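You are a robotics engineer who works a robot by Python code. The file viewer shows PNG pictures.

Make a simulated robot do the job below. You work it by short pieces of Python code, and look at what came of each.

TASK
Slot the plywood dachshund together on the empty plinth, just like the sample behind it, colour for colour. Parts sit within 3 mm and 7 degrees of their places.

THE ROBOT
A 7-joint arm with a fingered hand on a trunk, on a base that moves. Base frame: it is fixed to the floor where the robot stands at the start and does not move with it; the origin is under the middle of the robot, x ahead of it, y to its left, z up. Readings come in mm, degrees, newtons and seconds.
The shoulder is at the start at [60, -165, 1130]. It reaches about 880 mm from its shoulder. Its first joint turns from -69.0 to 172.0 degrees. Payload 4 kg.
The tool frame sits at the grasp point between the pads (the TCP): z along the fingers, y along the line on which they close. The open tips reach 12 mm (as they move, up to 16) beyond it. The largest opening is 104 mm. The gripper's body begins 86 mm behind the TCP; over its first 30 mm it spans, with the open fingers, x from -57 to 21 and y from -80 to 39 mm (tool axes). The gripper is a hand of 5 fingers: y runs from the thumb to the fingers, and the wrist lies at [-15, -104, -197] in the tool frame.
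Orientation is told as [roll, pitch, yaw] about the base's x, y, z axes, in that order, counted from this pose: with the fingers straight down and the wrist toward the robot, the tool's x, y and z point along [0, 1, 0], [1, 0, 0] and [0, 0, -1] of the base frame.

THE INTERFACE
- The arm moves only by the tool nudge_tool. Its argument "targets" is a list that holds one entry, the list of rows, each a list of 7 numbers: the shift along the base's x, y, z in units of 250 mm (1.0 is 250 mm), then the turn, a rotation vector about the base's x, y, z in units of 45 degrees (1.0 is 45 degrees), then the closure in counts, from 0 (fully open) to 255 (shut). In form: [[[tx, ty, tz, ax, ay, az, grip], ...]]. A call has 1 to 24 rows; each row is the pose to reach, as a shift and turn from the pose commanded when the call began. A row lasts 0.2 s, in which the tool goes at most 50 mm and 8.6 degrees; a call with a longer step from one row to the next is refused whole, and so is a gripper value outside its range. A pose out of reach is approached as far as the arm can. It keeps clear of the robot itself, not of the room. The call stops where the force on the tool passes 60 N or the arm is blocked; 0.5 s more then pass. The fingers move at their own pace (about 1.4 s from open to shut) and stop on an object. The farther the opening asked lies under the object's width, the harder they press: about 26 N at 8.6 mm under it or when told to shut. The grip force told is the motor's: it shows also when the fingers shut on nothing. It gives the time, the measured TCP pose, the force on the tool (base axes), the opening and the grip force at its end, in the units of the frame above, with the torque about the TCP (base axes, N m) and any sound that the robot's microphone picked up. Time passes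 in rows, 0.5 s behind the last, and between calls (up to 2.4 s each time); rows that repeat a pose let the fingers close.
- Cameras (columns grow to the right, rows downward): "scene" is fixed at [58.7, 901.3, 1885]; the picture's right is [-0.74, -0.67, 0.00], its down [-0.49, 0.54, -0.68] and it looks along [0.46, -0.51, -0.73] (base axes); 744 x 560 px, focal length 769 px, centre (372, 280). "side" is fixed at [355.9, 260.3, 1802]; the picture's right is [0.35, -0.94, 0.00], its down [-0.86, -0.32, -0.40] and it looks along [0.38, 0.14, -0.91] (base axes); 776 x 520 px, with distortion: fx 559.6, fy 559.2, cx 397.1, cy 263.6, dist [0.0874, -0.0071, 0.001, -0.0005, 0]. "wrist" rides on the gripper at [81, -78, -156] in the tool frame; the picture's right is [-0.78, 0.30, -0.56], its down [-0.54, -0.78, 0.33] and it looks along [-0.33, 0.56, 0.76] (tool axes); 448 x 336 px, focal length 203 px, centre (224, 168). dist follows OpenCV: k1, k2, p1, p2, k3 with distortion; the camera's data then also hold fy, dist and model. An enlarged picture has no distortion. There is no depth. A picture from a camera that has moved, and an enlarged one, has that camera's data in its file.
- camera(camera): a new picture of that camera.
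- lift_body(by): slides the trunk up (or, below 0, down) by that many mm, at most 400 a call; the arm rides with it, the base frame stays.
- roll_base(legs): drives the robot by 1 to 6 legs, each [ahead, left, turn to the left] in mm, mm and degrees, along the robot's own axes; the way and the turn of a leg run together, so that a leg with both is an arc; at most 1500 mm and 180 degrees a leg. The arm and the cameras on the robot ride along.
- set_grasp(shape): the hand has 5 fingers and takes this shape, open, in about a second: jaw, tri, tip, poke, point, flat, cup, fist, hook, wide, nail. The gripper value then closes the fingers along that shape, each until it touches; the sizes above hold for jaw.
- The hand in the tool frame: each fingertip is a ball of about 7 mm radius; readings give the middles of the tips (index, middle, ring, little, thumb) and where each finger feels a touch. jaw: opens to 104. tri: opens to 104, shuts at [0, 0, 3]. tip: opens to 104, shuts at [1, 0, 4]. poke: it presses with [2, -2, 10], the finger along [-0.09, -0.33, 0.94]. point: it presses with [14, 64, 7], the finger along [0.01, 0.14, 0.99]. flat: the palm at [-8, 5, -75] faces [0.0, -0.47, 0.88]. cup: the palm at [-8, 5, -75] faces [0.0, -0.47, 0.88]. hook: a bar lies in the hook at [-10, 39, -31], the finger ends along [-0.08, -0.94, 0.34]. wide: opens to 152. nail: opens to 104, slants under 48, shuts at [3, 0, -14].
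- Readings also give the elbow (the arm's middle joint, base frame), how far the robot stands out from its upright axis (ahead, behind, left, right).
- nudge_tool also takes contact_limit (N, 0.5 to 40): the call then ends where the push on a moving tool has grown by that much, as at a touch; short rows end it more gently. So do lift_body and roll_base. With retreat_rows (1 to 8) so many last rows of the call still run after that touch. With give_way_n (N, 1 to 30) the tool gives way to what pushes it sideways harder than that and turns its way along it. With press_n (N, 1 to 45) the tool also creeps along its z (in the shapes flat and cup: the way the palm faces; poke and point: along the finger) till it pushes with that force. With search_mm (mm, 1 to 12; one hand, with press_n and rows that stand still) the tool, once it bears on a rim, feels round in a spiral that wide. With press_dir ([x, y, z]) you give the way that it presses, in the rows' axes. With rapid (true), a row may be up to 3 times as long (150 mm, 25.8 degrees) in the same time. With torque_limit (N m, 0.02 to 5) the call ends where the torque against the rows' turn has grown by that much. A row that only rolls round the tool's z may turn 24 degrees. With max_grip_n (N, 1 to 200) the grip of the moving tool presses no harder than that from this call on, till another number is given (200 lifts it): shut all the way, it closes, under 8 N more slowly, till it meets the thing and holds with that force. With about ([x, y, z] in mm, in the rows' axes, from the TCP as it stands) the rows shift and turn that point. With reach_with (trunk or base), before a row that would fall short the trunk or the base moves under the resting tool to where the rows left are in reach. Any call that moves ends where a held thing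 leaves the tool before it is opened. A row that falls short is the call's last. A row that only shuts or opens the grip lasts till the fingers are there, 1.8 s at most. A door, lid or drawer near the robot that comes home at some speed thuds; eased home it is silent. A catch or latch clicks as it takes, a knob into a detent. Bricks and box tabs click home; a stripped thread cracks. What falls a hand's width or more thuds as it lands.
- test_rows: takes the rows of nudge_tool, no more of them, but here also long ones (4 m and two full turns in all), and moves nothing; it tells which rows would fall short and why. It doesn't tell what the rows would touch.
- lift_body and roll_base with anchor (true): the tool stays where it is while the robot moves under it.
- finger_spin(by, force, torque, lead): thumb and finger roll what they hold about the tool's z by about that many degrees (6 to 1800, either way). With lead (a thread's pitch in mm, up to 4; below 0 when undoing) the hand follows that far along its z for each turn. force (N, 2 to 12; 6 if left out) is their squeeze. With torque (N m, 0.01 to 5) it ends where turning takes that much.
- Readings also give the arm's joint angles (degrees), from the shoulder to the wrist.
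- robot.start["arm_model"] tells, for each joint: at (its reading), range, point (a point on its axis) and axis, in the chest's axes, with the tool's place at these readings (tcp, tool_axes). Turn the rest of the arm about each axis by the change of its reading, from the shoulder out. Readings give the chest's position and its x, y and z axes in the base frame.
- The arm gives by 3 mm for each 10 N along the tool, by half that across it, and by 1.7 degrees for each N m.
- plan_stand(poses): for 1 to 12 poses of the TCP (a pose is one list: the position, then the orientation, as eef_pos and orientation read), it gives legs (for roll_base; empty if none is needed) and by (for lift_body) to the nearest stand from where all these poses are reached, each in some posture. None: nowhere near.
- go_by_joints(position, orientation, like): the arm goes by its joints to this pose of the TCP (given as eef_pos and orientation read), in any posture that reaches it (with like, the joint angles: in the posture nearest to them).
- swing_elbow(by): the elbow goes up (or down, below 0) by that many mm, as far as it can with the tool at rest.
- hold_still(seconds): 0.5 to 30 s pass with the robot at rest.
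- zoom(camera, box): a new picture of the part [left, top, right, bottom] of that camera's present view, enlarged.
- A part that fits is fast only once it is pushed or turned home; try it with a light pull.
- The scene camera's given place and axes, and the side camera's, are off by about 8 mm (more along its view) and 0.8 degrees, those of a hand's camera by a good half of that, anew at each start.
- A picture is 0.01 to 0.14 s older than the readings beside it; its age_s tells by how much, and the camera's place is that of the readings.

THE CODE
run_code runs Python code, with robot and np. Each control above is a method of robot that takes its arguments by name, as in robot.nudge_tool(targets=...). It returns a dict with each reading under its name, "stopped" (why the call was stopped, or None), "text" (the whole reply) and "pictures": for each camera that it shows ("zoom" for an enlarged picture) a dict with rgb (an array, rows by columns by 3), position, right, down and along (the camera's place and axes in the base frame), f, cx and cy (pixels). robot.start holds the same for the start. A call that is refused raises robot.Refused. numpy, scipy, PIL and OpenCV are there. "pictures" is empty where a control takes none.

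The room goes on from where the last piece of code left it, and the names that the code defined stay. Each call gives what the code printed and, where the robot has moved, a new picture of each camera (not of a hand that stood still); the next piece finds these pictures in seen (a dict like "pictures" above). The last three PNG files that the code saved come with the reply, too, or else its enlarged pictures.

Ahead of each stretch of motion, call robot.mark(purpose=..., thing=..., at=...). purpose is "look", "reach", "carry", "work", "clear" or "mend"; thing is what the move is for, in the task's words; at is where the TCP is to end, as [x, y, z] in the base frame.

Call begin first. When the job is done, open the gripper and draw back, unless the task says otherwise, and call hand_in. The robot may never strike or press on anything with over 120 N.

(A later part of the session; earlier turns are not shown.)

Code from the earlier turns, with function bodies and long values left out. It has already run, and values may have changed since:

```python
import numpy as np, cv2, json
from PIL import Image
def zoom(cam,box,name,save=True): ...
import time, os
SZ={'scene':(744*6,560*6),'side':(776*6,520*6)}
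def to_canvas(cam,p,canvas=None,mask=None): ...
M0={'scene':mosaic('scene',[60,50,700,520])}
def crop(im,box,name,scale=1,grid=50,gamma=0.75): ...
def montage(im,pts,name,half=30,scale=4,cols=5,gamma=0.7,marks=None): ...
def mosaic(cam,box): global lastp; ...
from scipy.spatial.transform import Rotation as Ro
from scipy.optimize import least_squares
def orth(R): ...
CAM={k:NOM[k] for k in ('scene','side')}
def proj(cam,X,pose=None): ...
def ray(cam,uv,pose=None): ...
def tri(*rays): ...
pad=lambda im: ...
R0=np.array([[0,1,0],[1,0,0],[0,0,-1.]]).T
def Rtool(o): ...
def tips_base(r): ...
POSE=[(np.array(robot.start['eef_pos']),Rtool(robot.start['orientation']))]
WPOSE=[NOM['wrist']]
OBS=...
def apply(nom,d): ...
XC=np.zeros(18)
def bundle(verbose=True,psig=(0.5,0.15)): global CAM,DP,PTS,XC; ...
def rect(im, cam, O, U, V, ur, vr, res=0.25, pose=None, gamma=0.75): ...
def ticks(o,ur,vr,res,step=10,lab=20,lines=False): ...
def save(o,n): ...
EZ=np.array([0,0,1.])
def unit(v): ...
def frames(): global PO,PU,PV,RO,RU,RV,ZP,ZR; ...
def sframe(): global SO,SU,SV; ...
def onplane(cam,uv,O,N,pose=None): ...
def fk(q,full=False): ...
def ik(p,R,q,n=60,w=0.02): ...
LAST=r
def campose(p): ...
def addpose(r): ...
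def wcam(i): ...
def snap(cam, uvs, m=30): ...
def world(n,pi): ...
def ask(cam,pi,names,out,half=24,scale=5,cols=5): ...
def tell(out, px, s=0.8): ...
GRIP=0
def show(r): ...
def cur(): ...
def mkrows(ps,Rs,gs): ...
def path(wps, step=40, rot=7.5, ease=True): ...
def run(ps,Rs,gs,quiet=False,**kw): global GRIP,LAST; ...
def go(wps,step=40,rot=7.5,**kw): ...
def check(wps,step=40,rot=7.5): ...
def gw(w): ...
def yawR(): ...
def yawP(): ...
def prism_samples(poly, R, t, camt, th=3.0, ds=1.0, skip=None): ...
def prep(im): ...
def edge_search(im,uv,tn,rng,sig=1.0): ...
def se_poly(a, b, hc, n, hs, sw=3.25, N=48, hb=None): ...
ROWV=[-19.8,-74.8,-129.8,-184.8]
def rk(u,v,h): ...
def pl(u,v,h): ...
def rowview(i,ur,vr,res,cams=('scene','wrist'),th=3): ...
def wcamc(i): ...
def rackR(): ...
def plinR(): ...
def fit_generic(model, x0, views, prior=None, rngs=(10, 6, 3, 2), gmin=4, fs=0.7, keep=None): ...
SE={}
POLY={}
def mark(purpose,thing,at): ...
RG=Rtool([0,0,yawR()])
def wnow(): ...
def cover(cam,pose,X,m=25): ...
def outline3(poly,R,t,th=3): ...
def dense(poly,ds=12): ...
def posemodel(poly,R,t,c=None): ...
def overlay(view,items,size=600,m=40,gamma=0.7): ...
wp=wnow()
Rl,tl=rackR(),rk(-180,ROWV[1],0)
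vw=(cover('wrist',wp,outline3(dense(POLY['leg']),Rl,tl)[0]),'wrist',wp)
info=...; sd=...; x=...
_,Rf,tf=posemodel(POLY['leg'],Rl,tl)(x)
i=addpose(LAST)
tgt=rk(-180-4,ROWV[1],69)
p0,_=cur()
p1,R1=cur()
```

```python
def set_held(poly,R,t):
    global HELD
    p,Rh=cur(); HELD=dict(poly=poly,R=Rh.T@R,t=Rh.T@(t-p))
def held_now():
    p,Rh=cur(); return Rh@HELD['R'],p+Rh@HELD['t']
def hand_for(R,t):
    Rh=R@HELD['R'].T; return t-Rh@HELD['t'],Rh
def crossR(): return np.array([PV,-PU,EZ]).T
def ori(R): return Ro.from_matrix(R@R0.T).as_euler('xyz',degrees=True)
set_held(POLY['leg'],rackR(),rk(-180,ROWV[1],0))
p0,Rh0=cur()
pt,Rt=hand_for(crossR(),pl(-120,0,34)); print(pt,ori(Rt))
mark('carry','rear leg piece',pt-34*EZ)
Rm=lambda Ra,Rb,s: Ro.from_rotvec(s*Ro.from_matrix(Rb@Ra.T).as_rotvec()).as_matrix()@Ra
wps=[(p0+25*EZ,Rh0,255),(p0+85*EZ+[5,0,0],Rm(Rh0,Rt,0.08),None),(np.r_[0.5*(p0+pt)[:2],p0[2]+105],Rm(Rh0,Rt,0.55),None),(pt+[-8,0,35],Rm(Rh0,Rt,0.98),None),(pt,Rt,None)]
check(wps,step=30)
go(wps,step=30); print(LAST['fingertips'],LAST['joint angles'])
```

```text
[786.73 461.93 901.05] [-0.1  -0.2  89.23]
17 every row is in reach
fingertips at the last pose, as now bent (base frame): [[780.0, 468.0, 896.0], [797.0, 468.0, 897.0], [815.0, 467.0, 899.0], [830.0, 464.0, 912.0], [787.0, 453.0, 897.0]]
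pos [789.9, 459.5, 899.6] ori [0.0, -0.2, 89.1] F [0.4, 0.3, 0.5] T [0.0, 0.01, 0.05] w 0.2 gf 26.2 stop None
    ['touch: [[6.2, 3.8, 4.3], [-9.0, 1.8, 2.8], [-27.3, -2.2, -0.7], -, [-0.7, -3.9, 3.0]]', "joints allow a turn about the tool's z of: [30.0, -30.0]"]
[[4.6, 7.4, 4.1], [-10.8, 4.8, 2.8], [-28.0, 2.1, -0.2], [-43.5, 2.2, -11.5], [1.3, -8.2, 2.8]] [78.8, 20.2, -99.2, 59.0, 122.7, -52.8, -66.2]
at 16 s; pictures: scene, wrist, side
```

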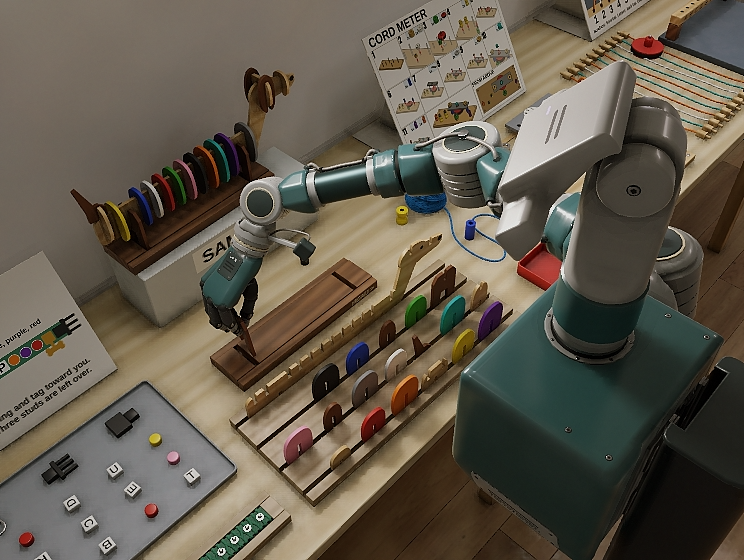

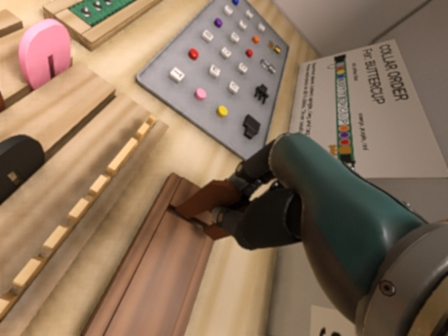

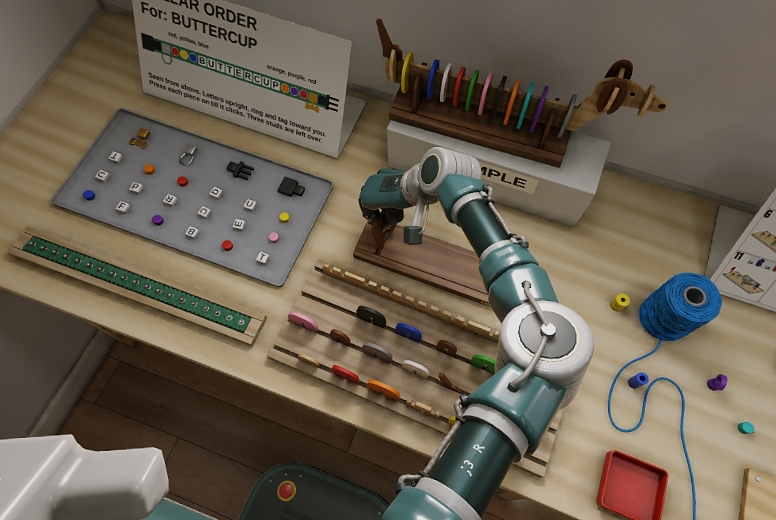

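```python
i=addpose(LAST); print(i)
im=ask('wrist',i,['plFL','rBL','r3','r5','rFL','lTL','lBL'],'a')
ims=ask('scene',i,['h_A','h_B','h_C'],'b1',cols=3)
imd=ask('side',i,['h_A','h_B','h_C'],'b2',cols=3)
save(np.vstack([np.array(Image.open('b1.png')),np.array(Image.open('b2.png'))]),'b'); os.remove('b1.png'); os.remove('b2.png')
def getviews(poly,R,t,cams=('scene','side','wrist'),extra=None):
    X=np.vstack(outline3(dense(poly),R,t)); 
    if extra is not None: X=np.vstack([X,extra])
    vs=[]
    for c in cams:
        pose=wnow() if c=='wrist' else CAM[c]
        vs.append((cover(c,pose,X,m=35),c,pose))
    return vs
Rl,tl=held_now(); Rl=Rl@Ro.from_euler('z',-10,degrees=True).as_matrix()
VW=getviews(POLY['leg'],Rl,tl)
save(np.hstack([overlay(v,[(POLY['leg'],Rl,tl)],520) for v in VW]),'c')
```

```text
4
a [(0, 'plFL'), (1, 'rBL'), (2, 'r3'), (3, 'r5'), (4, 'lTL'), (5, 'lBL')]
b1 [(0, 'h_A'), (1, 'h_B'), (2, 'h_C')]
b2 [(0, 'h_A'), (1, 'h_B'), (2, 'h_C')]
at 16 s; pictures: a.png, b.png, c.png
```

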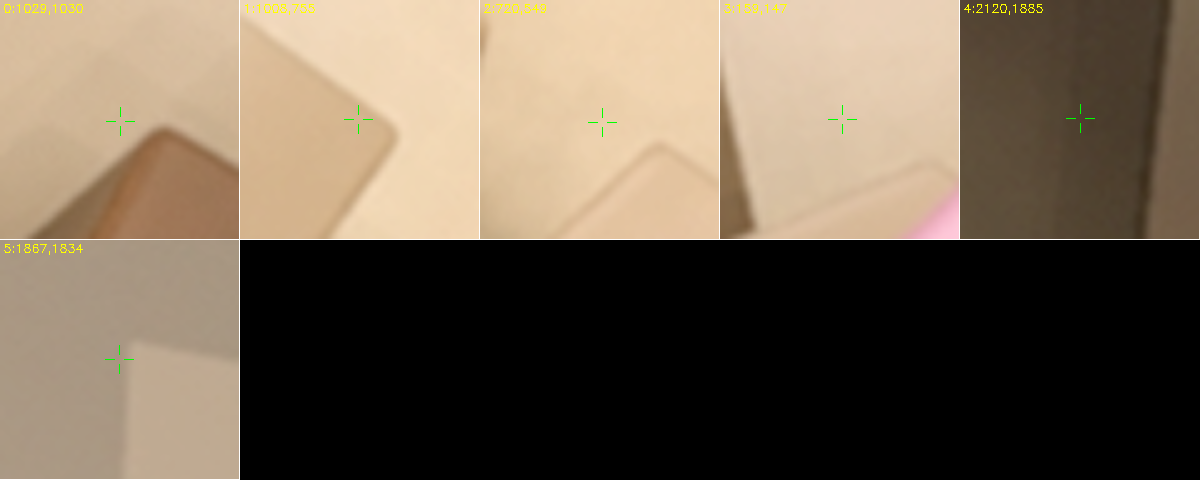

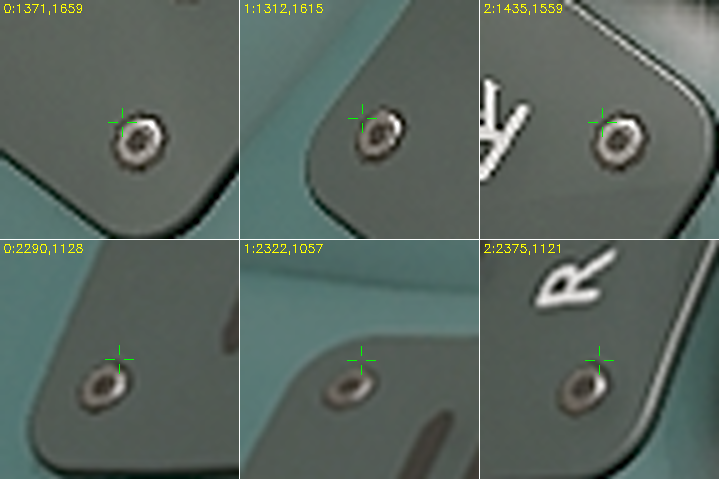

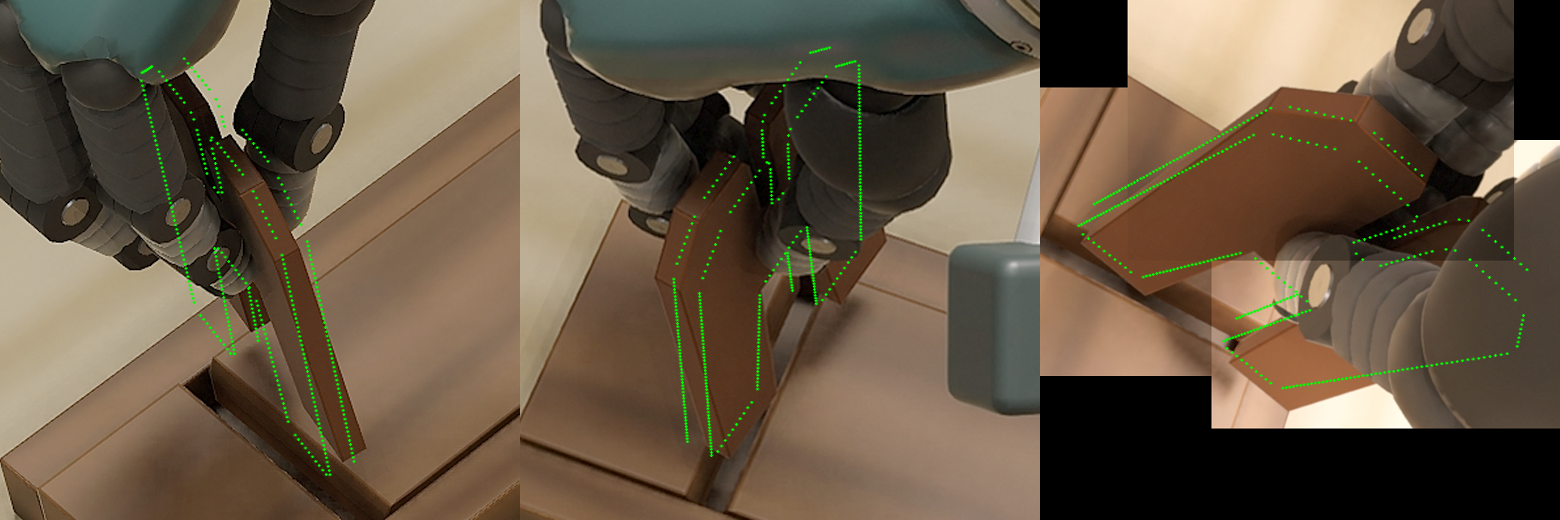

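```python
def ovmap(view,item,size,m=40):
    im,cam,pose=view; p,R,t=item; allp=proj(cam,outline3(p,R,t)[0],pose)
    lo=np.maximum(allp.min(0)-m,0); hi=np.minimum(allp.max(0)+m,SZ[cam]); c=(lo+hi)/2; e=(hi-lo).max()/2; return c-e,size/(2*e)
maps=[ovmap(v,(POLY['leg'],Rl,tl),520) for v in VW]
tell('a',{0:(163,124),1:(401,134),2:(660,140),3:(930,158),5:(129,339)})
tell('b1',{0:(139,140),1:(379,134),2:(619,141)},0.6); tell('b2',{0:(104,145),1:(349,146),2:(584,149)},0.6)
bundle(False,psig=(0.5,0.15)); frames(); print(DP)
VW=[(VW[0][0],'scene',CAM['scene']),(VW[1][0],'side',CAM['side']),(VW[2][0],'wrist',wcamc(4))]
picks=[(0,(344,461),(-30,3,4.5)),(0,(366,449),(-30,-3,4.5)),(0,(278,258),(-30,3,84)),(0,(240,194),(-20,3,96)),(0,(252,332),(30,3,4.5)),
 (1,(727,457),(-30,-3,4.5)),(1,(677,283),(-30,-3,84)),(1,(693,219),(-20,-3,96)),(1,(843,304),(30,-3,4.5)),
 (2,(1083,243),(-30,-3,4.5)),(2,(1144,295),(-12,-3,4.5)),(2,(1231,362),(12,-3,4.5)),(2,(1289,409),(30,-3,4.5)),(2,(1273,109),(-30,-3,84)),(2,(1356,121),(-20,-3,96))]
def fitpicks(poly,R,t,VW,maps,picks,size=520):
    md=posemodel(poly,R,t)
    def res(x):
        _,Rn,tn=md(x)
        return np.concatenate([proj(VW[k][1],tn+Rn@np.array(L,float),VW[k][2])-(maps[k][0]+(np.array([px[0]-k*size,px[1]])+.5)/maps[k][1]) for k,px,L in picks])
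    s=least_squares(res,np.zeros(6),loss='soft_l1'); print(s.x,s.fun.round(0)); return md(s.x)[1:]
Rf,tf=fitpicks(POLY['leg'],Rl,tl,VW,maps,picks)
def rel(R,t,Rref,tref,L=(0,0,4.5)):
    L=np.array(L,float); return (Rref.T@(t+R@L-tref-Rref@L)).round(2),np.degrees(Ro.from_matrix(Rref.T@R).as_rotvec()).round(2)
print(rel(Rf,tf,crossR(),pl(-120,0,0)))
md=posemodel(POLY['leg'],Rf,tf)
x,info,sd=fit_generic(md,np.zeros(6),VW,prior=np.array([2,2,2,2,2,2]),rngs=(4,3,2)); print(x,info,sd)
_,Rf,tf=md(x); print(rel(Rf,tf,crossR(),pl(-120,0,0)))
save(np.hstack([overlay(v,[(POLY['leg'],Rf,tf)],520) for v in VW]),'c')
```

```text
cost 67.93659454433686 172
[[-3.06  2.64  3.87  0.01 -1.25  0.12]
 [-8.65 -0.99  0.57 -0.28 -0.04  0.13]
 [-1.86 -2.29 -0.55 -0.31  0.16  0.43]]
sd plFL [0.44 0.36 0.76] rFL [0.42 0.47 0.77]
  res wrist 0 h_th0 [  4.65 -22.26]
rack [700.82 311.11 816.89] -2.58220115454602 plinth [787.72 341.94 817.12] -0.9580969552581545
[[-0.15 -0.8  -0.1  -0.06 -0.07 -0.05]
 [ 0.75  0.04 -0.53 -0.01 -0.07  0.05]
 [ 0.24  0.25  0.36 -0.02 -0.02 -0.07]
 [ 0.    0.47 -0.08  0.02  0.01 -0.  ]
 [-0.84  0.    0.38 -0.14  0.05  0.03]]
[-1.35  0.93  3.38 -4.76 -2.83 -1.45] [ -2.   2.  -0.   0.  -4.  -0.  -1.  -1. -33. -39.   2.   1.   1.   3.   4.   0.  27. -43.  -3.   1.   1.  -0.  -3.  -1.  -1.  -0.  -4.  -1.   2.  -0.]
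(array([ 3.77, -7.01, 35.57]), array([ -5.  ,  -2.31, -11.51]))
[-0.07 -0.22 -0.54 -0.18  0.2  -0.75] [('scene', 398, 312), ('side', 423, 265), ('wrist', 443, 281)] [0.03 0.04 0.1  0.06 0.06 0.08]
(array([ 3.44, -7.4 , 35.05]), array([ -5.15,  -2.13, -12.26]))
at 16 s; pictures: c.png
```

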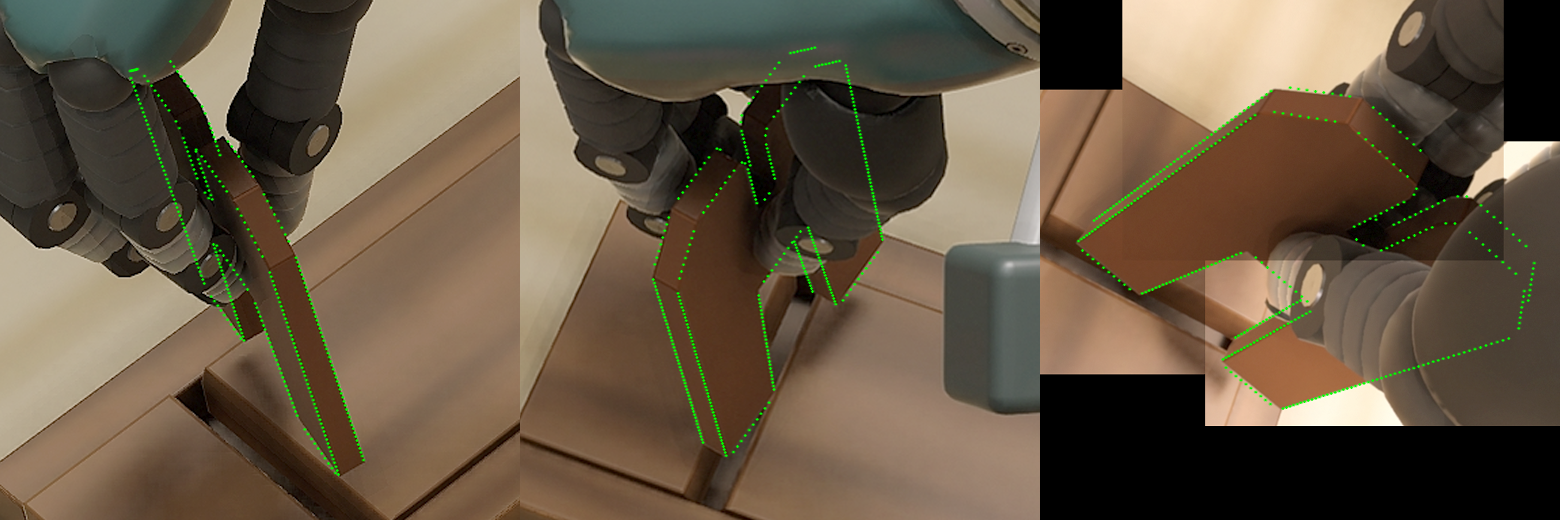

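```python
set_held(POLY['leg'],Rf,tf); print(HELD['t'],np.degrees(Ro.from_matrix(HELD['R']).as_rotvec()))
V0=[(M0['scene'],'scene',CAM['scene']),(M0['side'],'side',CAM['side']),(M0['wrist'],'wrist',wcamc(0))]
rows=[]
for u0 in (-120,120):
    ur,vr=(u0-12,u0+12),(-38,38)
    rows+=[ticks(rect(M0[c],c,pl(0,0,19.5),PU,PV,ur,vr,0.08),ur,vr,0.08,step=2,lab=4,lines=True) for c in('side','scene')]
save(np.hstack(rows),'a')
pt,Rt=hand_for(crossR(),pl(-120,0,21.5+3.5-4.5)); print(pt,ori(Rt))
p0,Rh0=cur()
go([(np.r_[pt[:2],p0[2]-5],Rt,None),(pt,Rt,None)],step=10,rot=5)
def measure(cams=('scene','side','wrist'),rngs=(8,5,3,2),prior=(2,2,2,2,2,2),ref=None,name='c',items=(),L=None,size=520,keep=None):
    global VW
    R,t=held_now(); poly=HELD['poly']; VW=getviews(poly,R,t,cams)
    md=posemodel(poly,R,t); x,info,sd=fit_generic(md,np.zeros(6),VW,prior=np.array(prior),rngs=rngs,keep=keep); print('fit',x,info)
    _,Rf,tf=md(x); set_held(poly,Rf,tf)
    if ref is not None: print('rel',*rel(Rf,tf,*ref,L=(0,0,poly[:,1].min()) if L is None else L))
    if name: save(np.hstack([overlay(v,[(poly,Rf,tf)]+list(items),size) for v in VW]),name)
    return Rf,tf
Rf,tf=measure(ref=(crossR(),pl(-120,0,0)))
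```

```text
[-3.35 -5.63 66.88] [-19.08 176.64   8.29]
[788.4  460.78 885.3 ] [  1.56  -5.54 101.29]
pos [787.4, 463.9, 885.2] ori [1.2, -5.4, 101.2] F [-0.2, -0.3, -0.5] T [0.01, 0.01, 0.0] w 0.2 gf 26.2 stop None
    ['touch: [[6.3, 3.8, 4.3], [-9.6, 0.9, 2.6], [-27.2, -2.8, -0.7], -, [-0.1, -4.2, 3.5]]', "joints allow a turn about the tool's z of: [50.0, -20.0]"]
fit [ 1.03 -1.82  0.32  0.21  0.14  0.33] [('scene', 408, 316), ('side', 401, 287), ('wrist', 453, 268)]
rel [ 0.25  1.42 20.74] [ 0.15 -0.24  0.2 ]
at 17 s; pictures: scene, wrist, side, a.png, c.png
```

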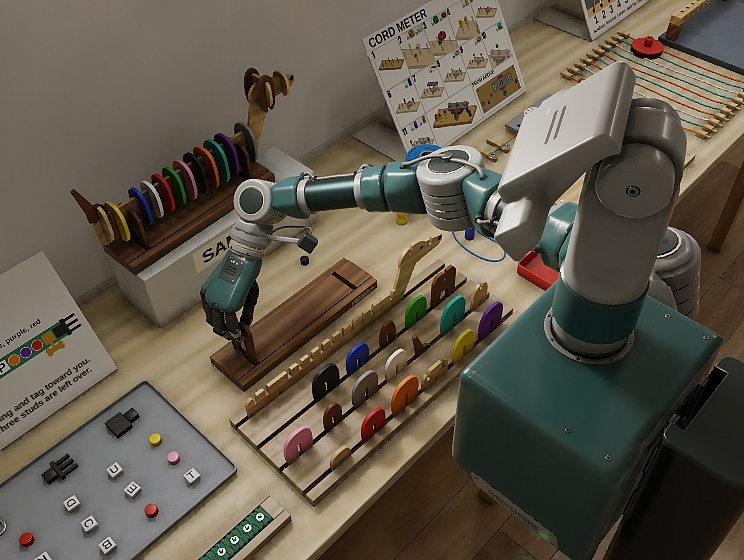

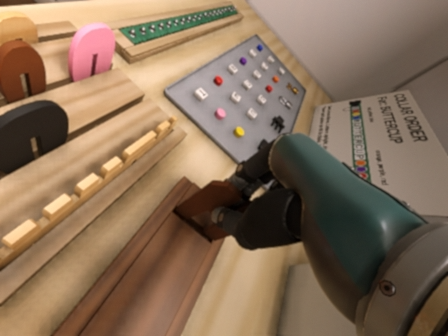

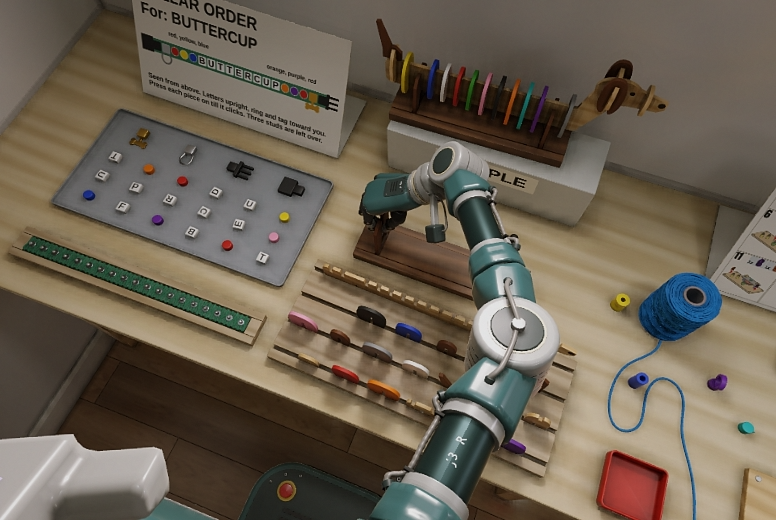

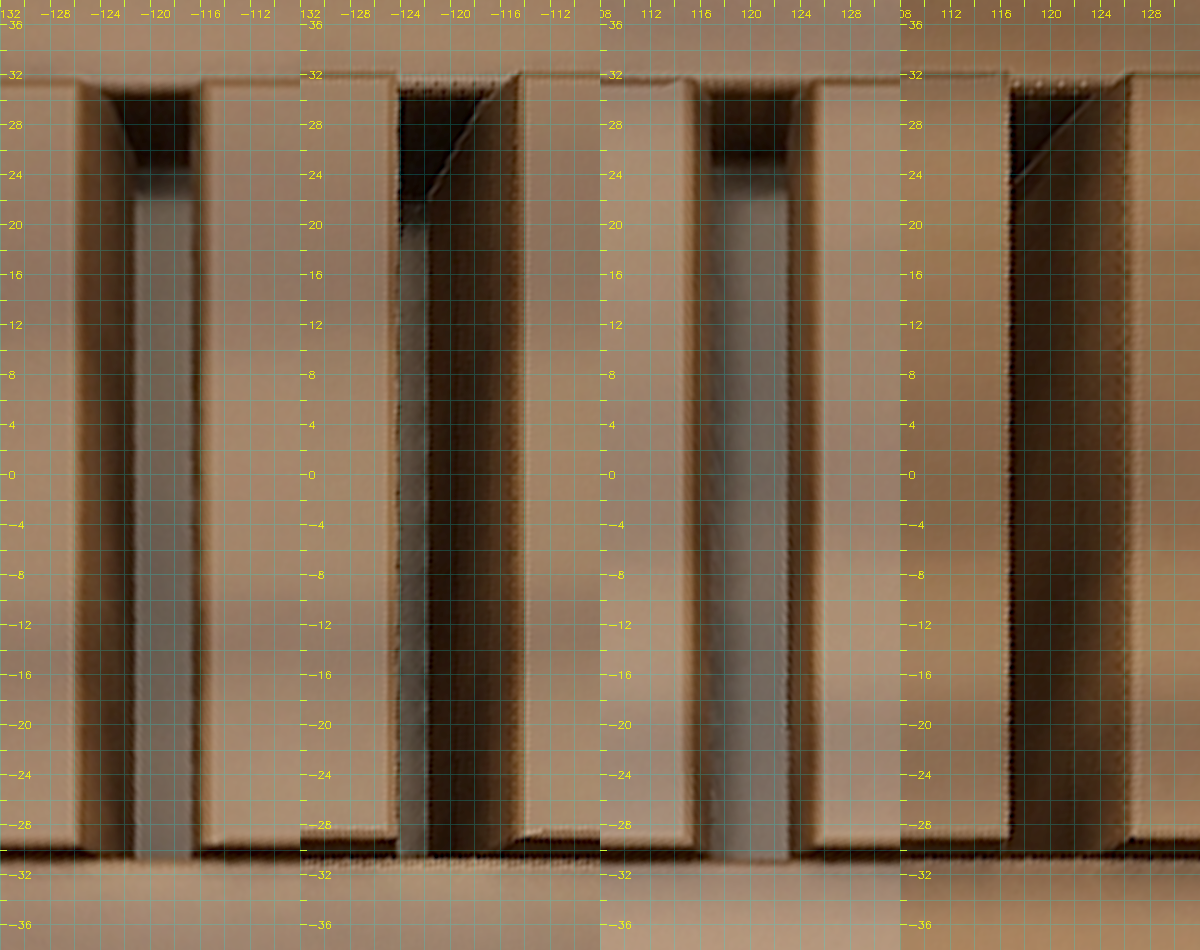

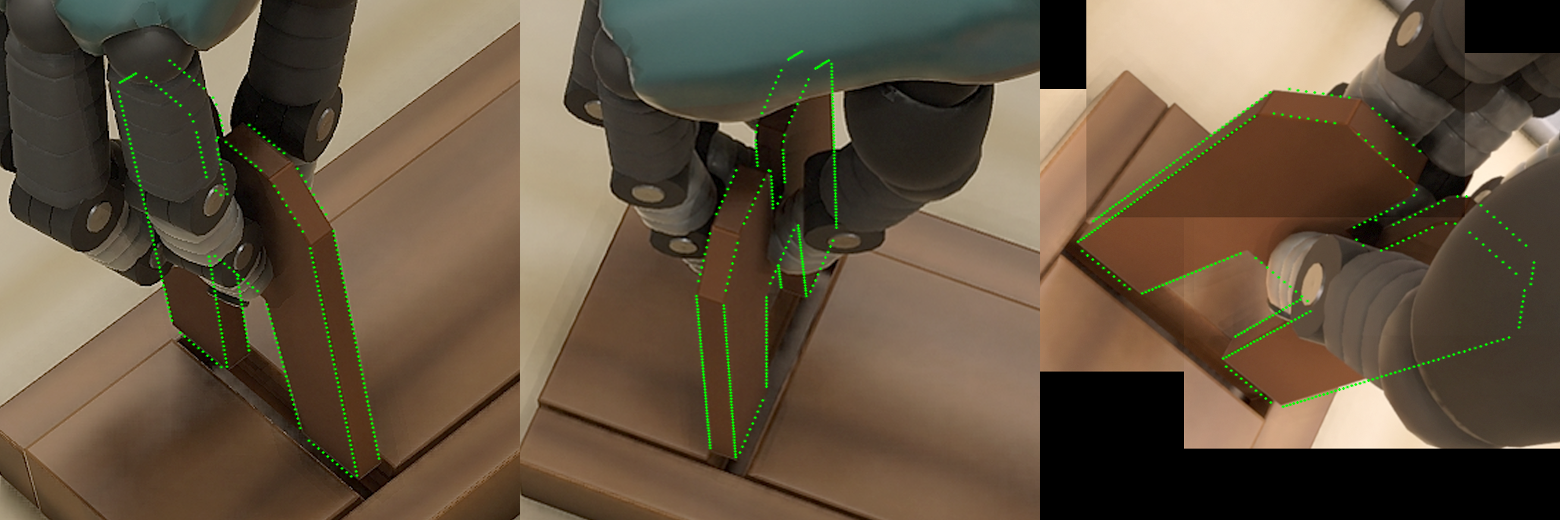

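```python
def w_in_tool(P,W): return P[1].T@(W[0]-P[0]), np.degrees(Ro.from_matrix(P[1].T@W[1]).as_rotvec())
for P_,W_ in zip(POSE,WPOSE): print(*w_in_tool(P_,W_))
for k in range(3):
    r=robot.camera(camera='wrist'); print(*w_in_tool(cur(),campose(r['pictures']['wrist'])), r.get('eef_pos'))
print(r['text'])
print(LAST['eef_pos'],LAST['joint angles'],LAST['chest position'],LAST['chest axes'])
```

```text
[  81.17  -77.87 -155.72] [-38.54  38.61 143.54]
[  83.69  -79.08 -156.78] [-38.52  38.5  143.66]
[  81.95  -76.59 -156.98] [-38.67  38.52 143.58]
[  81.54  -75.48 -156.28] [-38.48  38.33 143.66]
[  81.3   -76.44 -156.27] [-38.55  38.53 143.61]
[  81.21  -77.81 -156.26] [-38.48  38.66 143.77] None
[  81.21  -77.81 -156.26] [-38.48  38.66 143.77] None
[  81.21  -77.81 -156.26] [-38.48  38.66 143.77] None
taken
[787.4, 463.9, 885.2] [74.5, 14.6, -94.4, 44.4, 129.8, -65.7, -86.5] [177.1, 441.7, 1256.1] [[1.0, -0.0089, -0.0035], [0.0089, 1.0, 0.0016], [0.0034, -0.0016, 1.0]]
at 17 s; pictures: none, as the robot has not moved
```

```python
MT=np.array([81.2,-77.85,-156.0]); MR=Ro.from_rotvec(np.radians([-38.54,38.55,143.62])).as_matrix()
def hand_from_w(W):
    Rh=W[1]@MR.T; return W[0]-Rh@MT,Rh
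_cur=[None,None]
def wraw():
    if _cur[0] is not LAST:
        _cur[0]=LAST; _cur[1]=campose(robot.camera(camera='wrist')['pictures']['wrist'])
    return _cur[1]
def cur(): return hand_from_w(wraw())
def wnow(): return apply(wraw(),XC[12:18])
def addpose(r=None):
    POSE.append(cur()); WPOSE.append(wraw()); return len(POSE)-1
for k in range(len(POSE)): POSE[k]=hand_from_w(WPOSE[k])
OBS=[o for o in OBS if not(o[0]=='wrist' and o[2]=='h_th0')]
bundle(False,psig=(0.5,0.12)); frames(); print(DP)
Rf,tf=measure(ref=(crossR(),pl(-120,0,0)),name=None)
for sub in ([0,1],[2]):
    md=posemodel(POLY['leg'],Rf,tf); x,info,sd=fit_generic(md,np.zeros(6),[VW[k] for k in sub],prior=np.array([2.]*6),rngs=(4,3,2)); print(sub,x,rel(*md(x)[1:],crossR(),pl(-120,0,0)))
print(cur()[0])
```

```text
cost 51.56377655553748 170
[[-3.42  2.29  2.46  0.03 -1.25  0.16]
 [-9.18 -1.51 -0.81 -0.25 -0.04  0.16]
 [-1.38 -3.54 -1.92 -0.3   0.18  0.46]]
sd plFL [0.44 0.36 0.76] rFL [0.42 0.47 0.76]
rack [700.84 311.81 818.69] -2.6048463898970393 plinth [787.82 342.55 818.86] -0.9874740875641072
[[ 0.07 -0.49  0.17 -0.06  0.04 -0.07]
 [ 0.6   0.02 -0.47 -0.   -0.03  0.04]
 [-0.2   0.05  0.02  0.05 -0.08 -0.05]
 [-0.28  0.4  -0.15  0.04  0.02  0.  ]
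 [-0.19 -0.01  0.43 -0.05 -0.03  0.02]]
fit [-0.28  0.69  1.04  0.24 -0.22 -0.03] [('scene', 406, 313), ('side', 381, 182), ('wrist', 450, 289)]
rel [-0.29  1.8  20.24] [ 0.42 -0.32  0.1 ]
[0, 1] [ 0.75 -0.1   0.5  -0.49 -0.19  0.27] (array([ 0.65,  1.2 , 20.74]), array([-0.07, -0.52,  0.37]))
[2] [ 0.08  0.52 -0.91  0.02 -0.12  0.01] (array([-0.08,  2.35, 19.33]), array([ 0.45, -0.45,  0.11]))
[787.22 463.92 885.4 ]
at 17 s; pictures: 181_zoom.png, 182_zoom.png, 183_zoom.png
```

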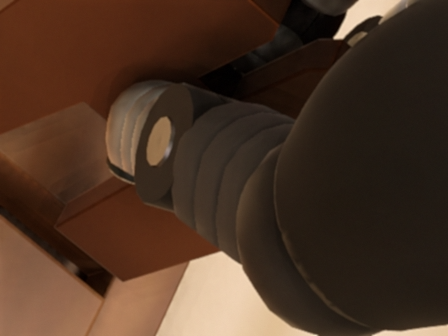

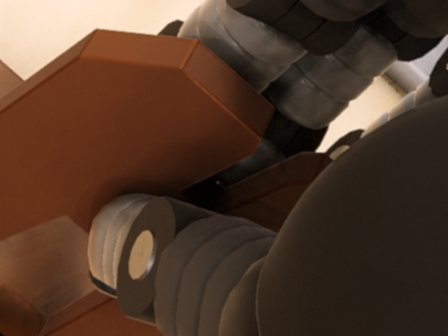

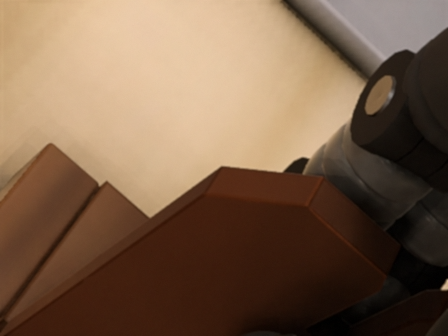

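```python
def measure(cams=('scene','side'),rngs=(8,5,3,2),prior=(2,2,2,2,2,2),ref=None,name='c',items=(),L=None,size=520,keep=None,show_w=True):
    global VW
    R,t=held_now(); poly=HELD['poly']; VW=getviews(poly,R,t,tuple(cams)+(('wrist',) if show_w and 'wrist' not in cams else ()))
    md=posemodel(poly,R,t); x,info,sd=fit_generic(md,np.zeros(6),[v for v in VW if v[1] in cams],prior=np.array(prior),rngs=rngs,keep=keep); print('fit',x,info)
    _,Rf,tf=md(x); set_held(poly,Rf,tf)
    if ref is not None: print('rel',*rel(Rf,tf,*ref,L=(0,0,poly[:,1].min()) if L is None else L))
    if name: save(np.hstack([overlay(v,[(poly,Rf,tf)]+list(items),size) for v in VW]),name)
    return Rf,tf
md=posemodel(POLY['leg'],Rf,tf); x,info,sd=fit_generic(md,np.zeros(6),VW[:2],prior=np.array([2.]*6),rngs=(4,3,2)); _,Rf,tf=md(x); set_held(POLY['leg'],Rf,tf)
def lower(R,t,extra=2.0,step=2.0,limit=6,first=1.0,grip=None,**kw):
    # bring the held part to (R,t): square it in the first row, then straight down
    pt,Rt=hand_for(R,t); p0,_=cur(); zs=np.arange(p0[2]-first,pt[2]-extra-1e-6,-step); zs=np.r_[zs,pt[2]-extra] if zs[-1]-(pt[2]-extra)>0.3 else zs
    r=run([np.r_[pt[:2],z] for z in zs],[Rt]*len(zs),[GRIP if grip is None else grip]*len(zs),contact_limit=limit,**kw)
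    print('hand rel target',cur()[0]-pt); return r
mark('carry','rear leg piece',hand_for(crossR(),pl(-120,0,0))[0])
lower(crossR(),pl(-120,0,0))
Rf,tf=measure(ref=(crossR(),pl(-120,0,0)),keep=lambda L,X,c,p:X[:,2]>ZP+4)
```

```text
pos [786.9, 461.0, 867.0] ori [2.0, -5.7, 101.0] F [-1.5, -0.5, 2.1] T [0.0, -0.02, -0.05] w 0.2 gf 25.8 stop stopped in row 12: the force on the tool changed by as much as was asked; the commanded pose now lies on the row's line, as far along as the tool got
    ['touch: [[5.8, 4.0, 4.4], [-10.2, 0.7, 3.1], [-26.4, -2.3, -1.7], -, [-1.1, -3.9, 2.4]]', "joints allow a turn about the tool's z of: [50.0, -10.0]", "stopped in row 12: the force on the tool changed by as much as was asked; the commanded pose now lies on the row's line, as far along as the tool got"]
hand rel target [-0.26  1.15  3.6 ]
fit [ 0.61 -0.2  -1.25 -0.68 -0.3   0.34] [('scene', 289, 209), ('side', 308, 251)]
rel [0.37 0.33 2.33] [-0.62 -0.05  0.65]
at 20 s; pictures: scene, wrist, side, c.png
```

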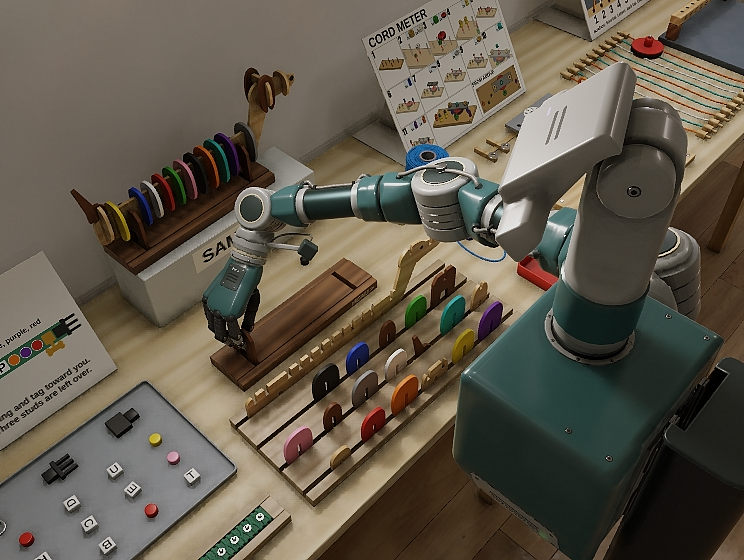

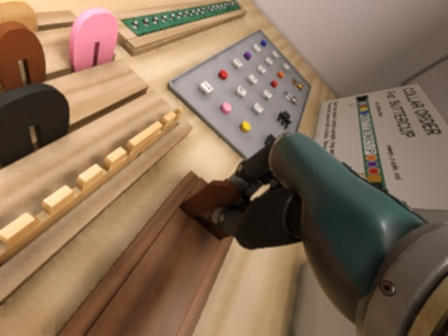

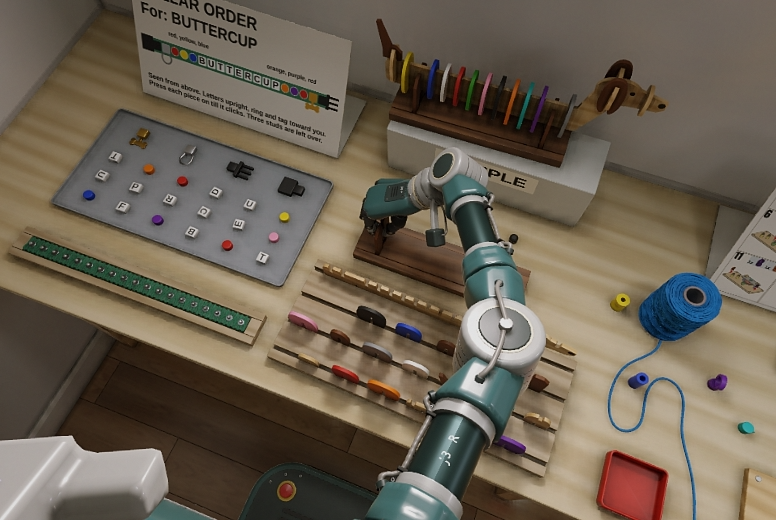

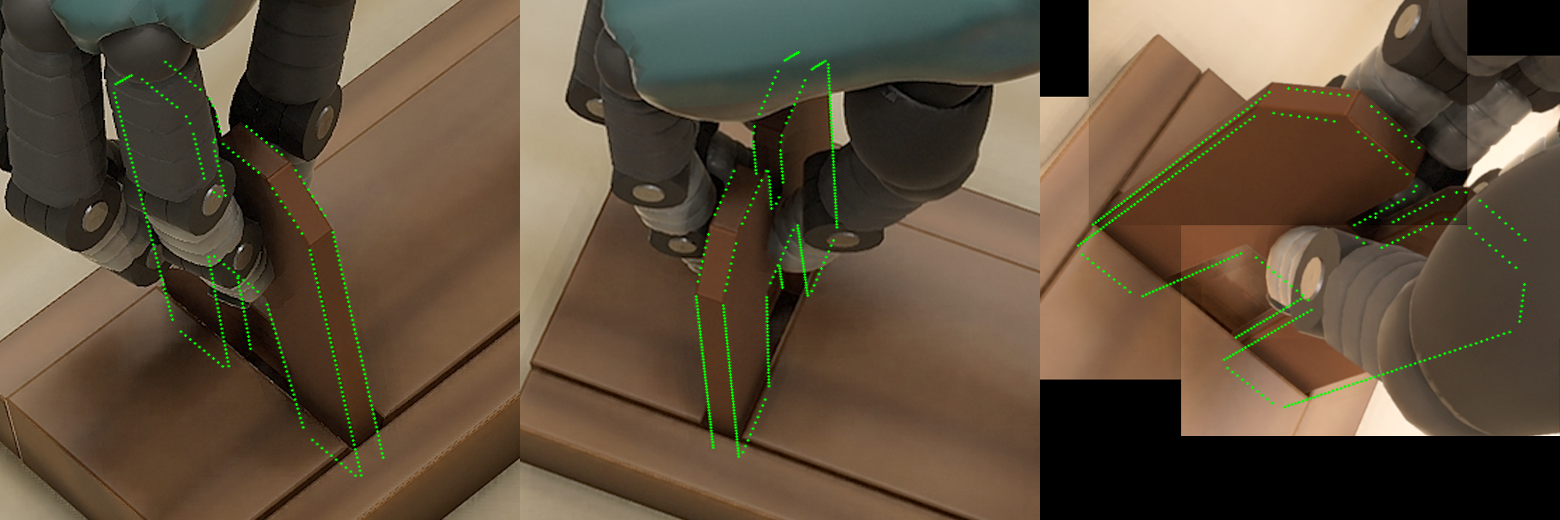

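```python
def slot_top(u,hb,ht1,ht2=None,w=3.25,c=1.5,d=3):
    ht2=ht1 if ht2 is None else ht2  # going from right to left (counter-clockwise): right rim ht1, left rim ht2
    return [(u+w+c,ht1),(u+w,ht1-d),(u+w,hb),(u-w,hb),(u-w,ht2-d),(u-w-c,ht2)]
# spine in plinth u (rack u + 45.1), rack h
sp=[(-230,16),(-227,9.5),(-222,6),(-216,4.7)]
for u in (-165.1,74.9): sp+=[(u-4.75,4.7),(u-3.25,7.7),(u-3.25,26.9),(u+3.25,26.9),(u+3.25,7.7),(u+4.75,4.7)]
sp+=[(112,4.7),(119,6.5),(123.5,11),(125,17),(125,22.5),(128.3,22.5),(162.6,92),(172.5,92.2),(176,94),(222,96.3),(230.8,104),(230.8,118)]
sp+=[(204.5,124.7),(203,121.7),(203,112),(196.5,112),(196.5,124.5),(194.8,127.6),(185.3,130),(184.3,131.8),(178,136.3),(170,139.8),(161,141.6)]
sp+=[(152.7,141.7),(151.1,138.7),(151.1,123),(144.6,123),(144.6,137),(143,140),(137,138),(130.5,134.3),(125.5,129.6),(122.2,122.5),(121.2,113),(122.2,107),(109,60.7)]
for k in (6,4,3,2,1,0,-1,-2,-3,-4,-6,-7): sp+=slot_top(24*k-45.1,42.7,60.7)
sp+=[(-223,59.2),(-227.5,55.5),(-230,50)]
POLY['spine']=np.array(sp)+[45.1,0]
def se_full(x,top_slots=(),hb=None):
    a,top,n,hs,bot=x[2],x[3],x[4],x[5],x[6]; P_=se_poly(a,(top-bot)/2,(top+bot)/2,n,hs,sw=4.75,N=56)[:-2]
    y0=P_[0,1]; out=[]
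    pts=[tuple(p) for p in P_]
    for u,hb in top_slots:
        up=[p for p in pts if p[1]>(top+bot)/2]; f=lambda uu: float(np.interp(uu,[p[0] for p in up[::-1]],[p[1] for p in up[::-1]]))
        k=[i for i,p in enumerate(pts) if p[1]>(top+bot)/2 and p[0]<u+4.75][0]
        pts=pts[:k]+slot_top(u,hb,f(u+4.75),f(u-4.75))+[p for p in pts[k:] if not(p[1]>(top+bot)/2 and p[0]>=u-4.75)]
    return np.array(pts+[(-3.25,y0+3),(-3.25,hs),(3.25,hs),(3.25,y0+3)])
for n,x in SE.items():
    x=x.copy(); x[6]=4.2
    if n in('black','red'): x[3]+=0.8; x[5]+=0.4
    POLY[n]=se_full(x,{'hip':[(0,64.5)],'bar':[(18,40),(-18,40)]}.get(n,()))
POLY['tail']=np.array([(-17,4.5),(-4.75,4.5),(-3.25,7.5),(-3.25,16.5),(3.25,16.5),(3.25,7.5),(4.75,4.5),(17,4.5),(17,22.7),(6,32.7),(-0.7,32.7),(-20.5,79.6),(-26.5,77.7),(-17,24)])
sframe()
def sm(u,v,h): return SO+SU*u+SV*v+EZ*(h-19.5)
SRs=np.array([SU,SV,EZ]).T; SRc=np.array([SV,-SU,EZ]).T
V0=[(M0['scene'],'scene',CAM['scene']),(M0['side'],'side',CAM['side'])]
PLACE={'legR':('leg','c',-120,0,2.3),'legF':('leg','c',120,0,2.3),'spine':('spine','s',0,0,49.6)}
for n,k in dict(hip=-7,yellow=-6,blue=-4,white=-3,red=-2,green=-1,pink=0,black=1,orange=2,teal=3,purple=4,grey=6).items():
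    PLACE[n]=(n,'c',24*k,0,49.6+42.7-POLY[n][-2,1])
PLACE['bar']=('bar','c',147.85+45.1,0,49.6+123-POLY['bar'][-2,1]); PLACE['muzzle']=('muzzle','c',199.75+45.1,0,49.6+112-POLY['muzzle'][-2,1])
PLACE['earA']=('earA','s',PLACE['bar'][2],18,PLACE['bar'][4]+40-POLY['earA'][-2,1]); PLACE['earB']=('earB','s',PLACE['bar'][2],-18,PLACE['bar'][4]+40-POLY['earB'][-2,1])
PLACE['tail']=('tail','s',-168,0,PLACE['hip'][4]+64.5-16.5)
SF={}
for n,(pn,o,u,v,h) in PLACE.items():
    R=SRs if o=='s' else SRc; md=posemodel(POLY[pn],R,sm(u,v,h))
    x,info,sd=fit_generic(md,np.zeros(6),V0,prior=np.array([1,1,2,.2,.2,.2]),rngs=(5,3,2),gmin=3); SF[n]=md(x); print(n,np.round([u,v,h],1),x,info)
save(np.hstack([overlay(v,[SF[n] for n in('spine','tail','hip','legR','legF','bar','earA','earB','muzzle','grey')],1000,m=120,gamma=.55) for v in V0[1:]]),'a')
save(np.hstack([overlay(v,[SF[n] for n in('tail','hip')],600,m=80,gamma=.55) for v in V0]),'b')
```

```text
legR [-120.     0.     2.3] [-0.02  0.42 -0.13  0.01 -0.11  0.03] [('scene', 386, 297), ('side', 352, 282)]
legF [120.    0.    2.3] [ 0.27 -0.08 -0.17  0.04 -0.12  0.04] [('scene', 339, 238), ('side', 253, 192)]
spine [ 0.   0.  49.6] [-0.18  0.24 -0.03  0.55 -0.13 -0.1 ] [('scene', 1288, 882), ('side', 1500, 949)]
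hip [-168.     0.    58.7] [-0.05  0.46  0.13 -0.08  0.07 -0.04] [('scene', 213, 151), ('side', 230, 171)]
yellow [-144.    0.   43.] [-0.1   0.47 -0.08 -0.03  0.13  0.01] [('scene', 273, 207), ('side', 236, 214)]
blue [-96.    0.   45.5] [-0.1   0.35  0.17 -0.05  0.09  0.05] [('scene', 245, 197), ('side', 232, 205)]
white [-72.    0.   46.8] [-0.02  0.35 -0.02  0.01  0.06  0.03] [('scene', 237, 197), ('side', 232, 208)]
red [-48.    0.   45.6] [-0.11  0.23 -0.22 -0.03  0.12 -0.05] [('scene', 238, 200), ('side', 179, 170)]
green [-24.    0.   43.6] [-0.09  0.23 -0.    0.01  0.18  0.06] [('scene', 259, 209), ('side', 183, 142)]
pink [ 0.   0.  41.5] [ 0.18  0.19 -0.57  0.09  0.02  0.03] [('scene', 270, 220), ('side', 178, 154)]
black [24.   0.  38.7] [-0.2   0.15 -0.13  0.12  0.12  0.19] [('scene', 315, 244), ('side', 211, 159)]
orange [48.   0.  36.6] [0.14 0.15 0.15 0.14 0.08 0.1 ] [('scene', 277, 210), ('side', 209, 150)]
teal [72.   0.  34.5] [ 0.2   0.04 -0.13  0.05  0.04  0.08] [('scene', 293, 224), ('side', 215, 214)]
purple [96.   0.  35.3] [ 0.14 -0.13  0.04 -0.12  0.02 -0.1 ] [('scene', 270, 210), ('side', 212, 152)]
grey [144.    0.   39.6] [ 0.37 -0.35 -0.27 -0.16  0.12 -0.19] [('scene', 273, 209), ('side', 195, 181)]
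bar [193.    0.  141.2] [ 0.36 -0.29 -0.18  0.1  -0.06  0.15] [('scene', 226, 148), ('side', 164, 132)]
muzzle [244.8   0.  133.9] [ 0.29 -0.59 -0.5  -0.04  0.04 -0.06] [('scene', 174, 137), ('side', 183, 127)]
earA [193.   18.  131.7] [ 0.38  0.61 -0.8   0.09  0.1  -0.03] [('scene', 224, 158), ('side', 187, 148)]
earB [193.  -18.  131.7] [ 0.31  0.26 -0.81 -0.19 -0.   -0.04] [('scene', 316, 240), ('side', 238, 175)]
tail [-168.     0.   106.7] [-0.1   1.17 -1.97 -0.05  0.08 -0.02] [('scene', 61, 31), ('side', 100, 66)]
at 20 s; pictures: a.png, b.png
```

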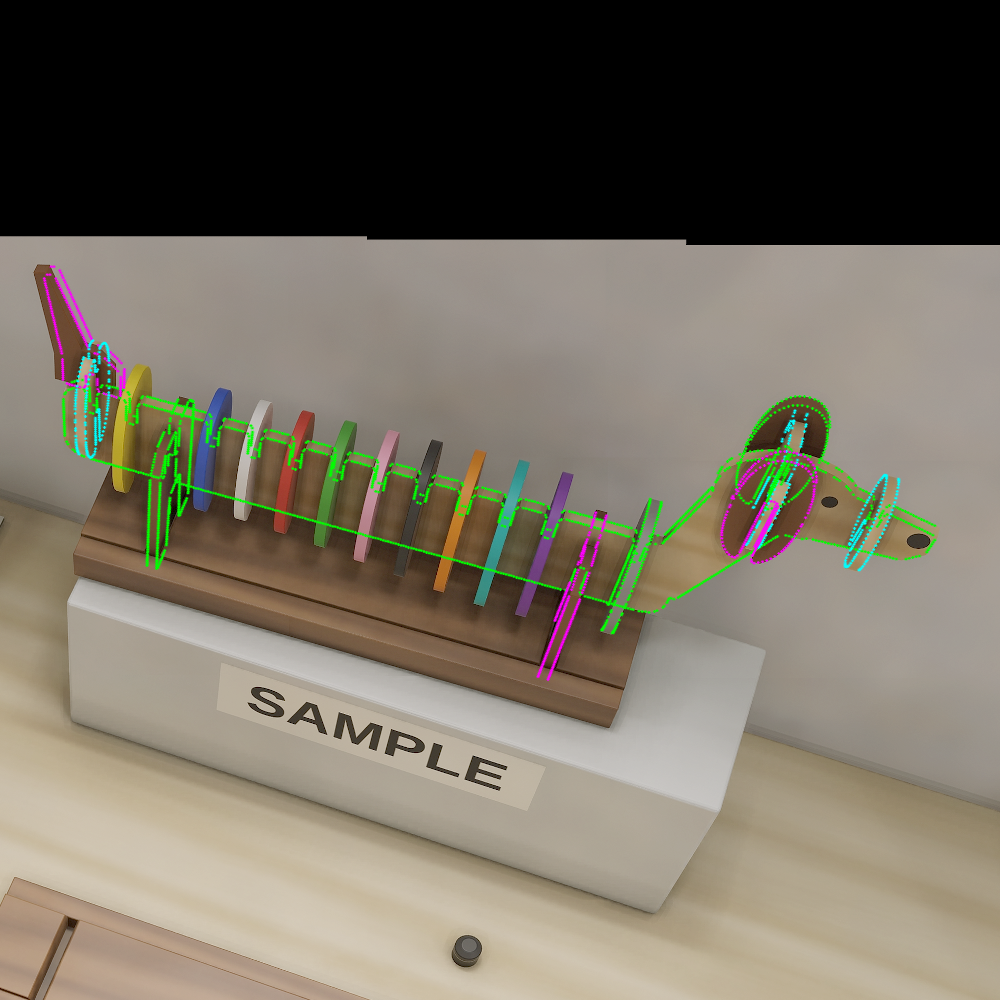

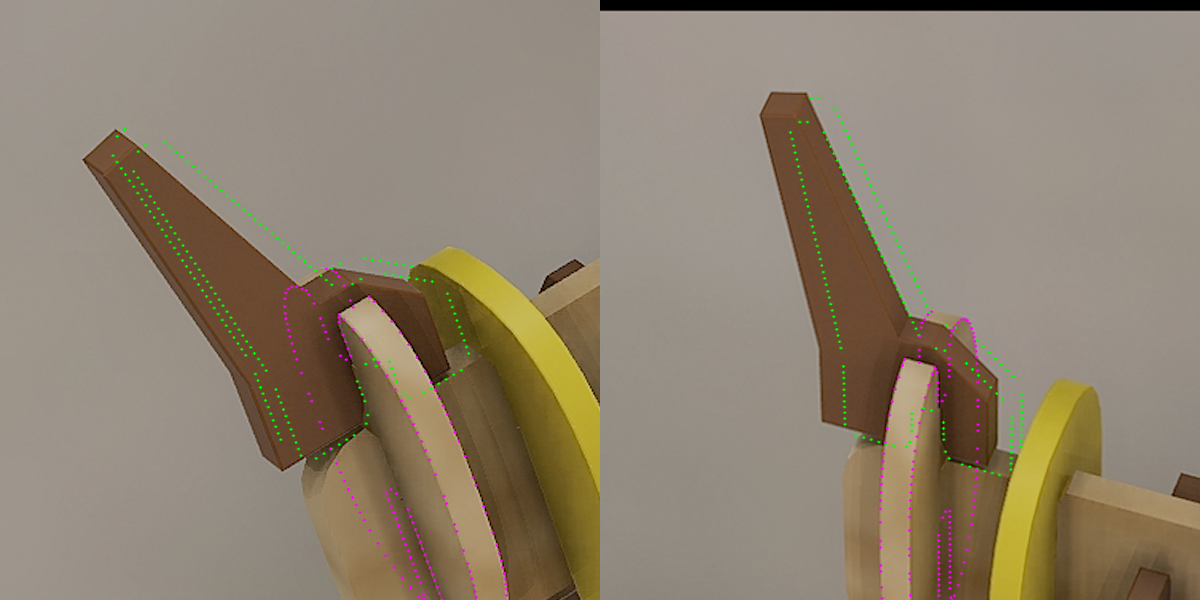

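```python
POLY['tail']=np.array([(-21,4.5),(-4.75,4.5),(-3.25,7.5),(-3.25,16.5),(3.25,16.5),(3.25,7.5),(4.75,4.5),(13,4.5),(13,22.7),(2,32.7),(-4.7,32.7),(-24.5,79.6),(-30.5,77.7),(-21,24)])
md=posemodel(POLY['tail'],SRs,sm(-168,0,106.7)); x,info,sd=fit_generic(md,np.zeros(6),V0,prior=np.array([1,1,2,.2,.2,.2]),rngs=(5,3,2),gmin=3); print('tail',x,info)
maps=[ovmap(v,(POLY['leg'],Rf,tf),520) for v in VW]
def px2ray(k,px,size=520): return ray(VW[k][1],maps[k][0]+(np.array([px[0]-k*size,px[1]])+.5)/maps[k][1],VW[k][2])
p,Rh=cur()
for n,a,b in [('idxPIP',(212,198),(648,193)),('idxDIP',(243,250),(682,244)),('midPIP',(95,215),(592,103)),('thIP',(325,123),(846,238))]:
    X,e=tri(px2ray(0,a),px2ray(1,b)); print(n,Rh.T@(X-p),np.round(e,1))
# views of the hand rectified on the tool's y-z plane
out=[]
for c in('scene','side'):
    pts=[p+Rh@np.array([0,y,z]) for y in range(-80,81,20) for z in range(-140,21,20)]
    im=cover(c,CAM[c],np.array(pts),m=40)
    ur,vr=(-70,70),(-20,130)
    out.append(ticks(rect(im,c,p+Rh@[8,0,0],-Rh[:,1],-Rh[:,2],ur,vr,0.22,gamma=.6),ur,vr,0.22,lines=True))
save(np.hstack(out),'a')
```

```text
tail [-0.59  0.15 -0.88 -0.07 -0.17 -0.08] [('scene', 271, 203), ('side', 236, 186)]
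idxPIP [ 15.08  22.66 -32.99] [0.1 0.1]
idxDIP [ 13.21  14.55 -10.53] [0.1 0.1]
midPIP [ -2.69  37.51 -32.1 ] [0.5 0.5]
thIP [  7.63 -18.64 -15.37] [0.3 0.3]
at 20 s; pictures: a.png
```

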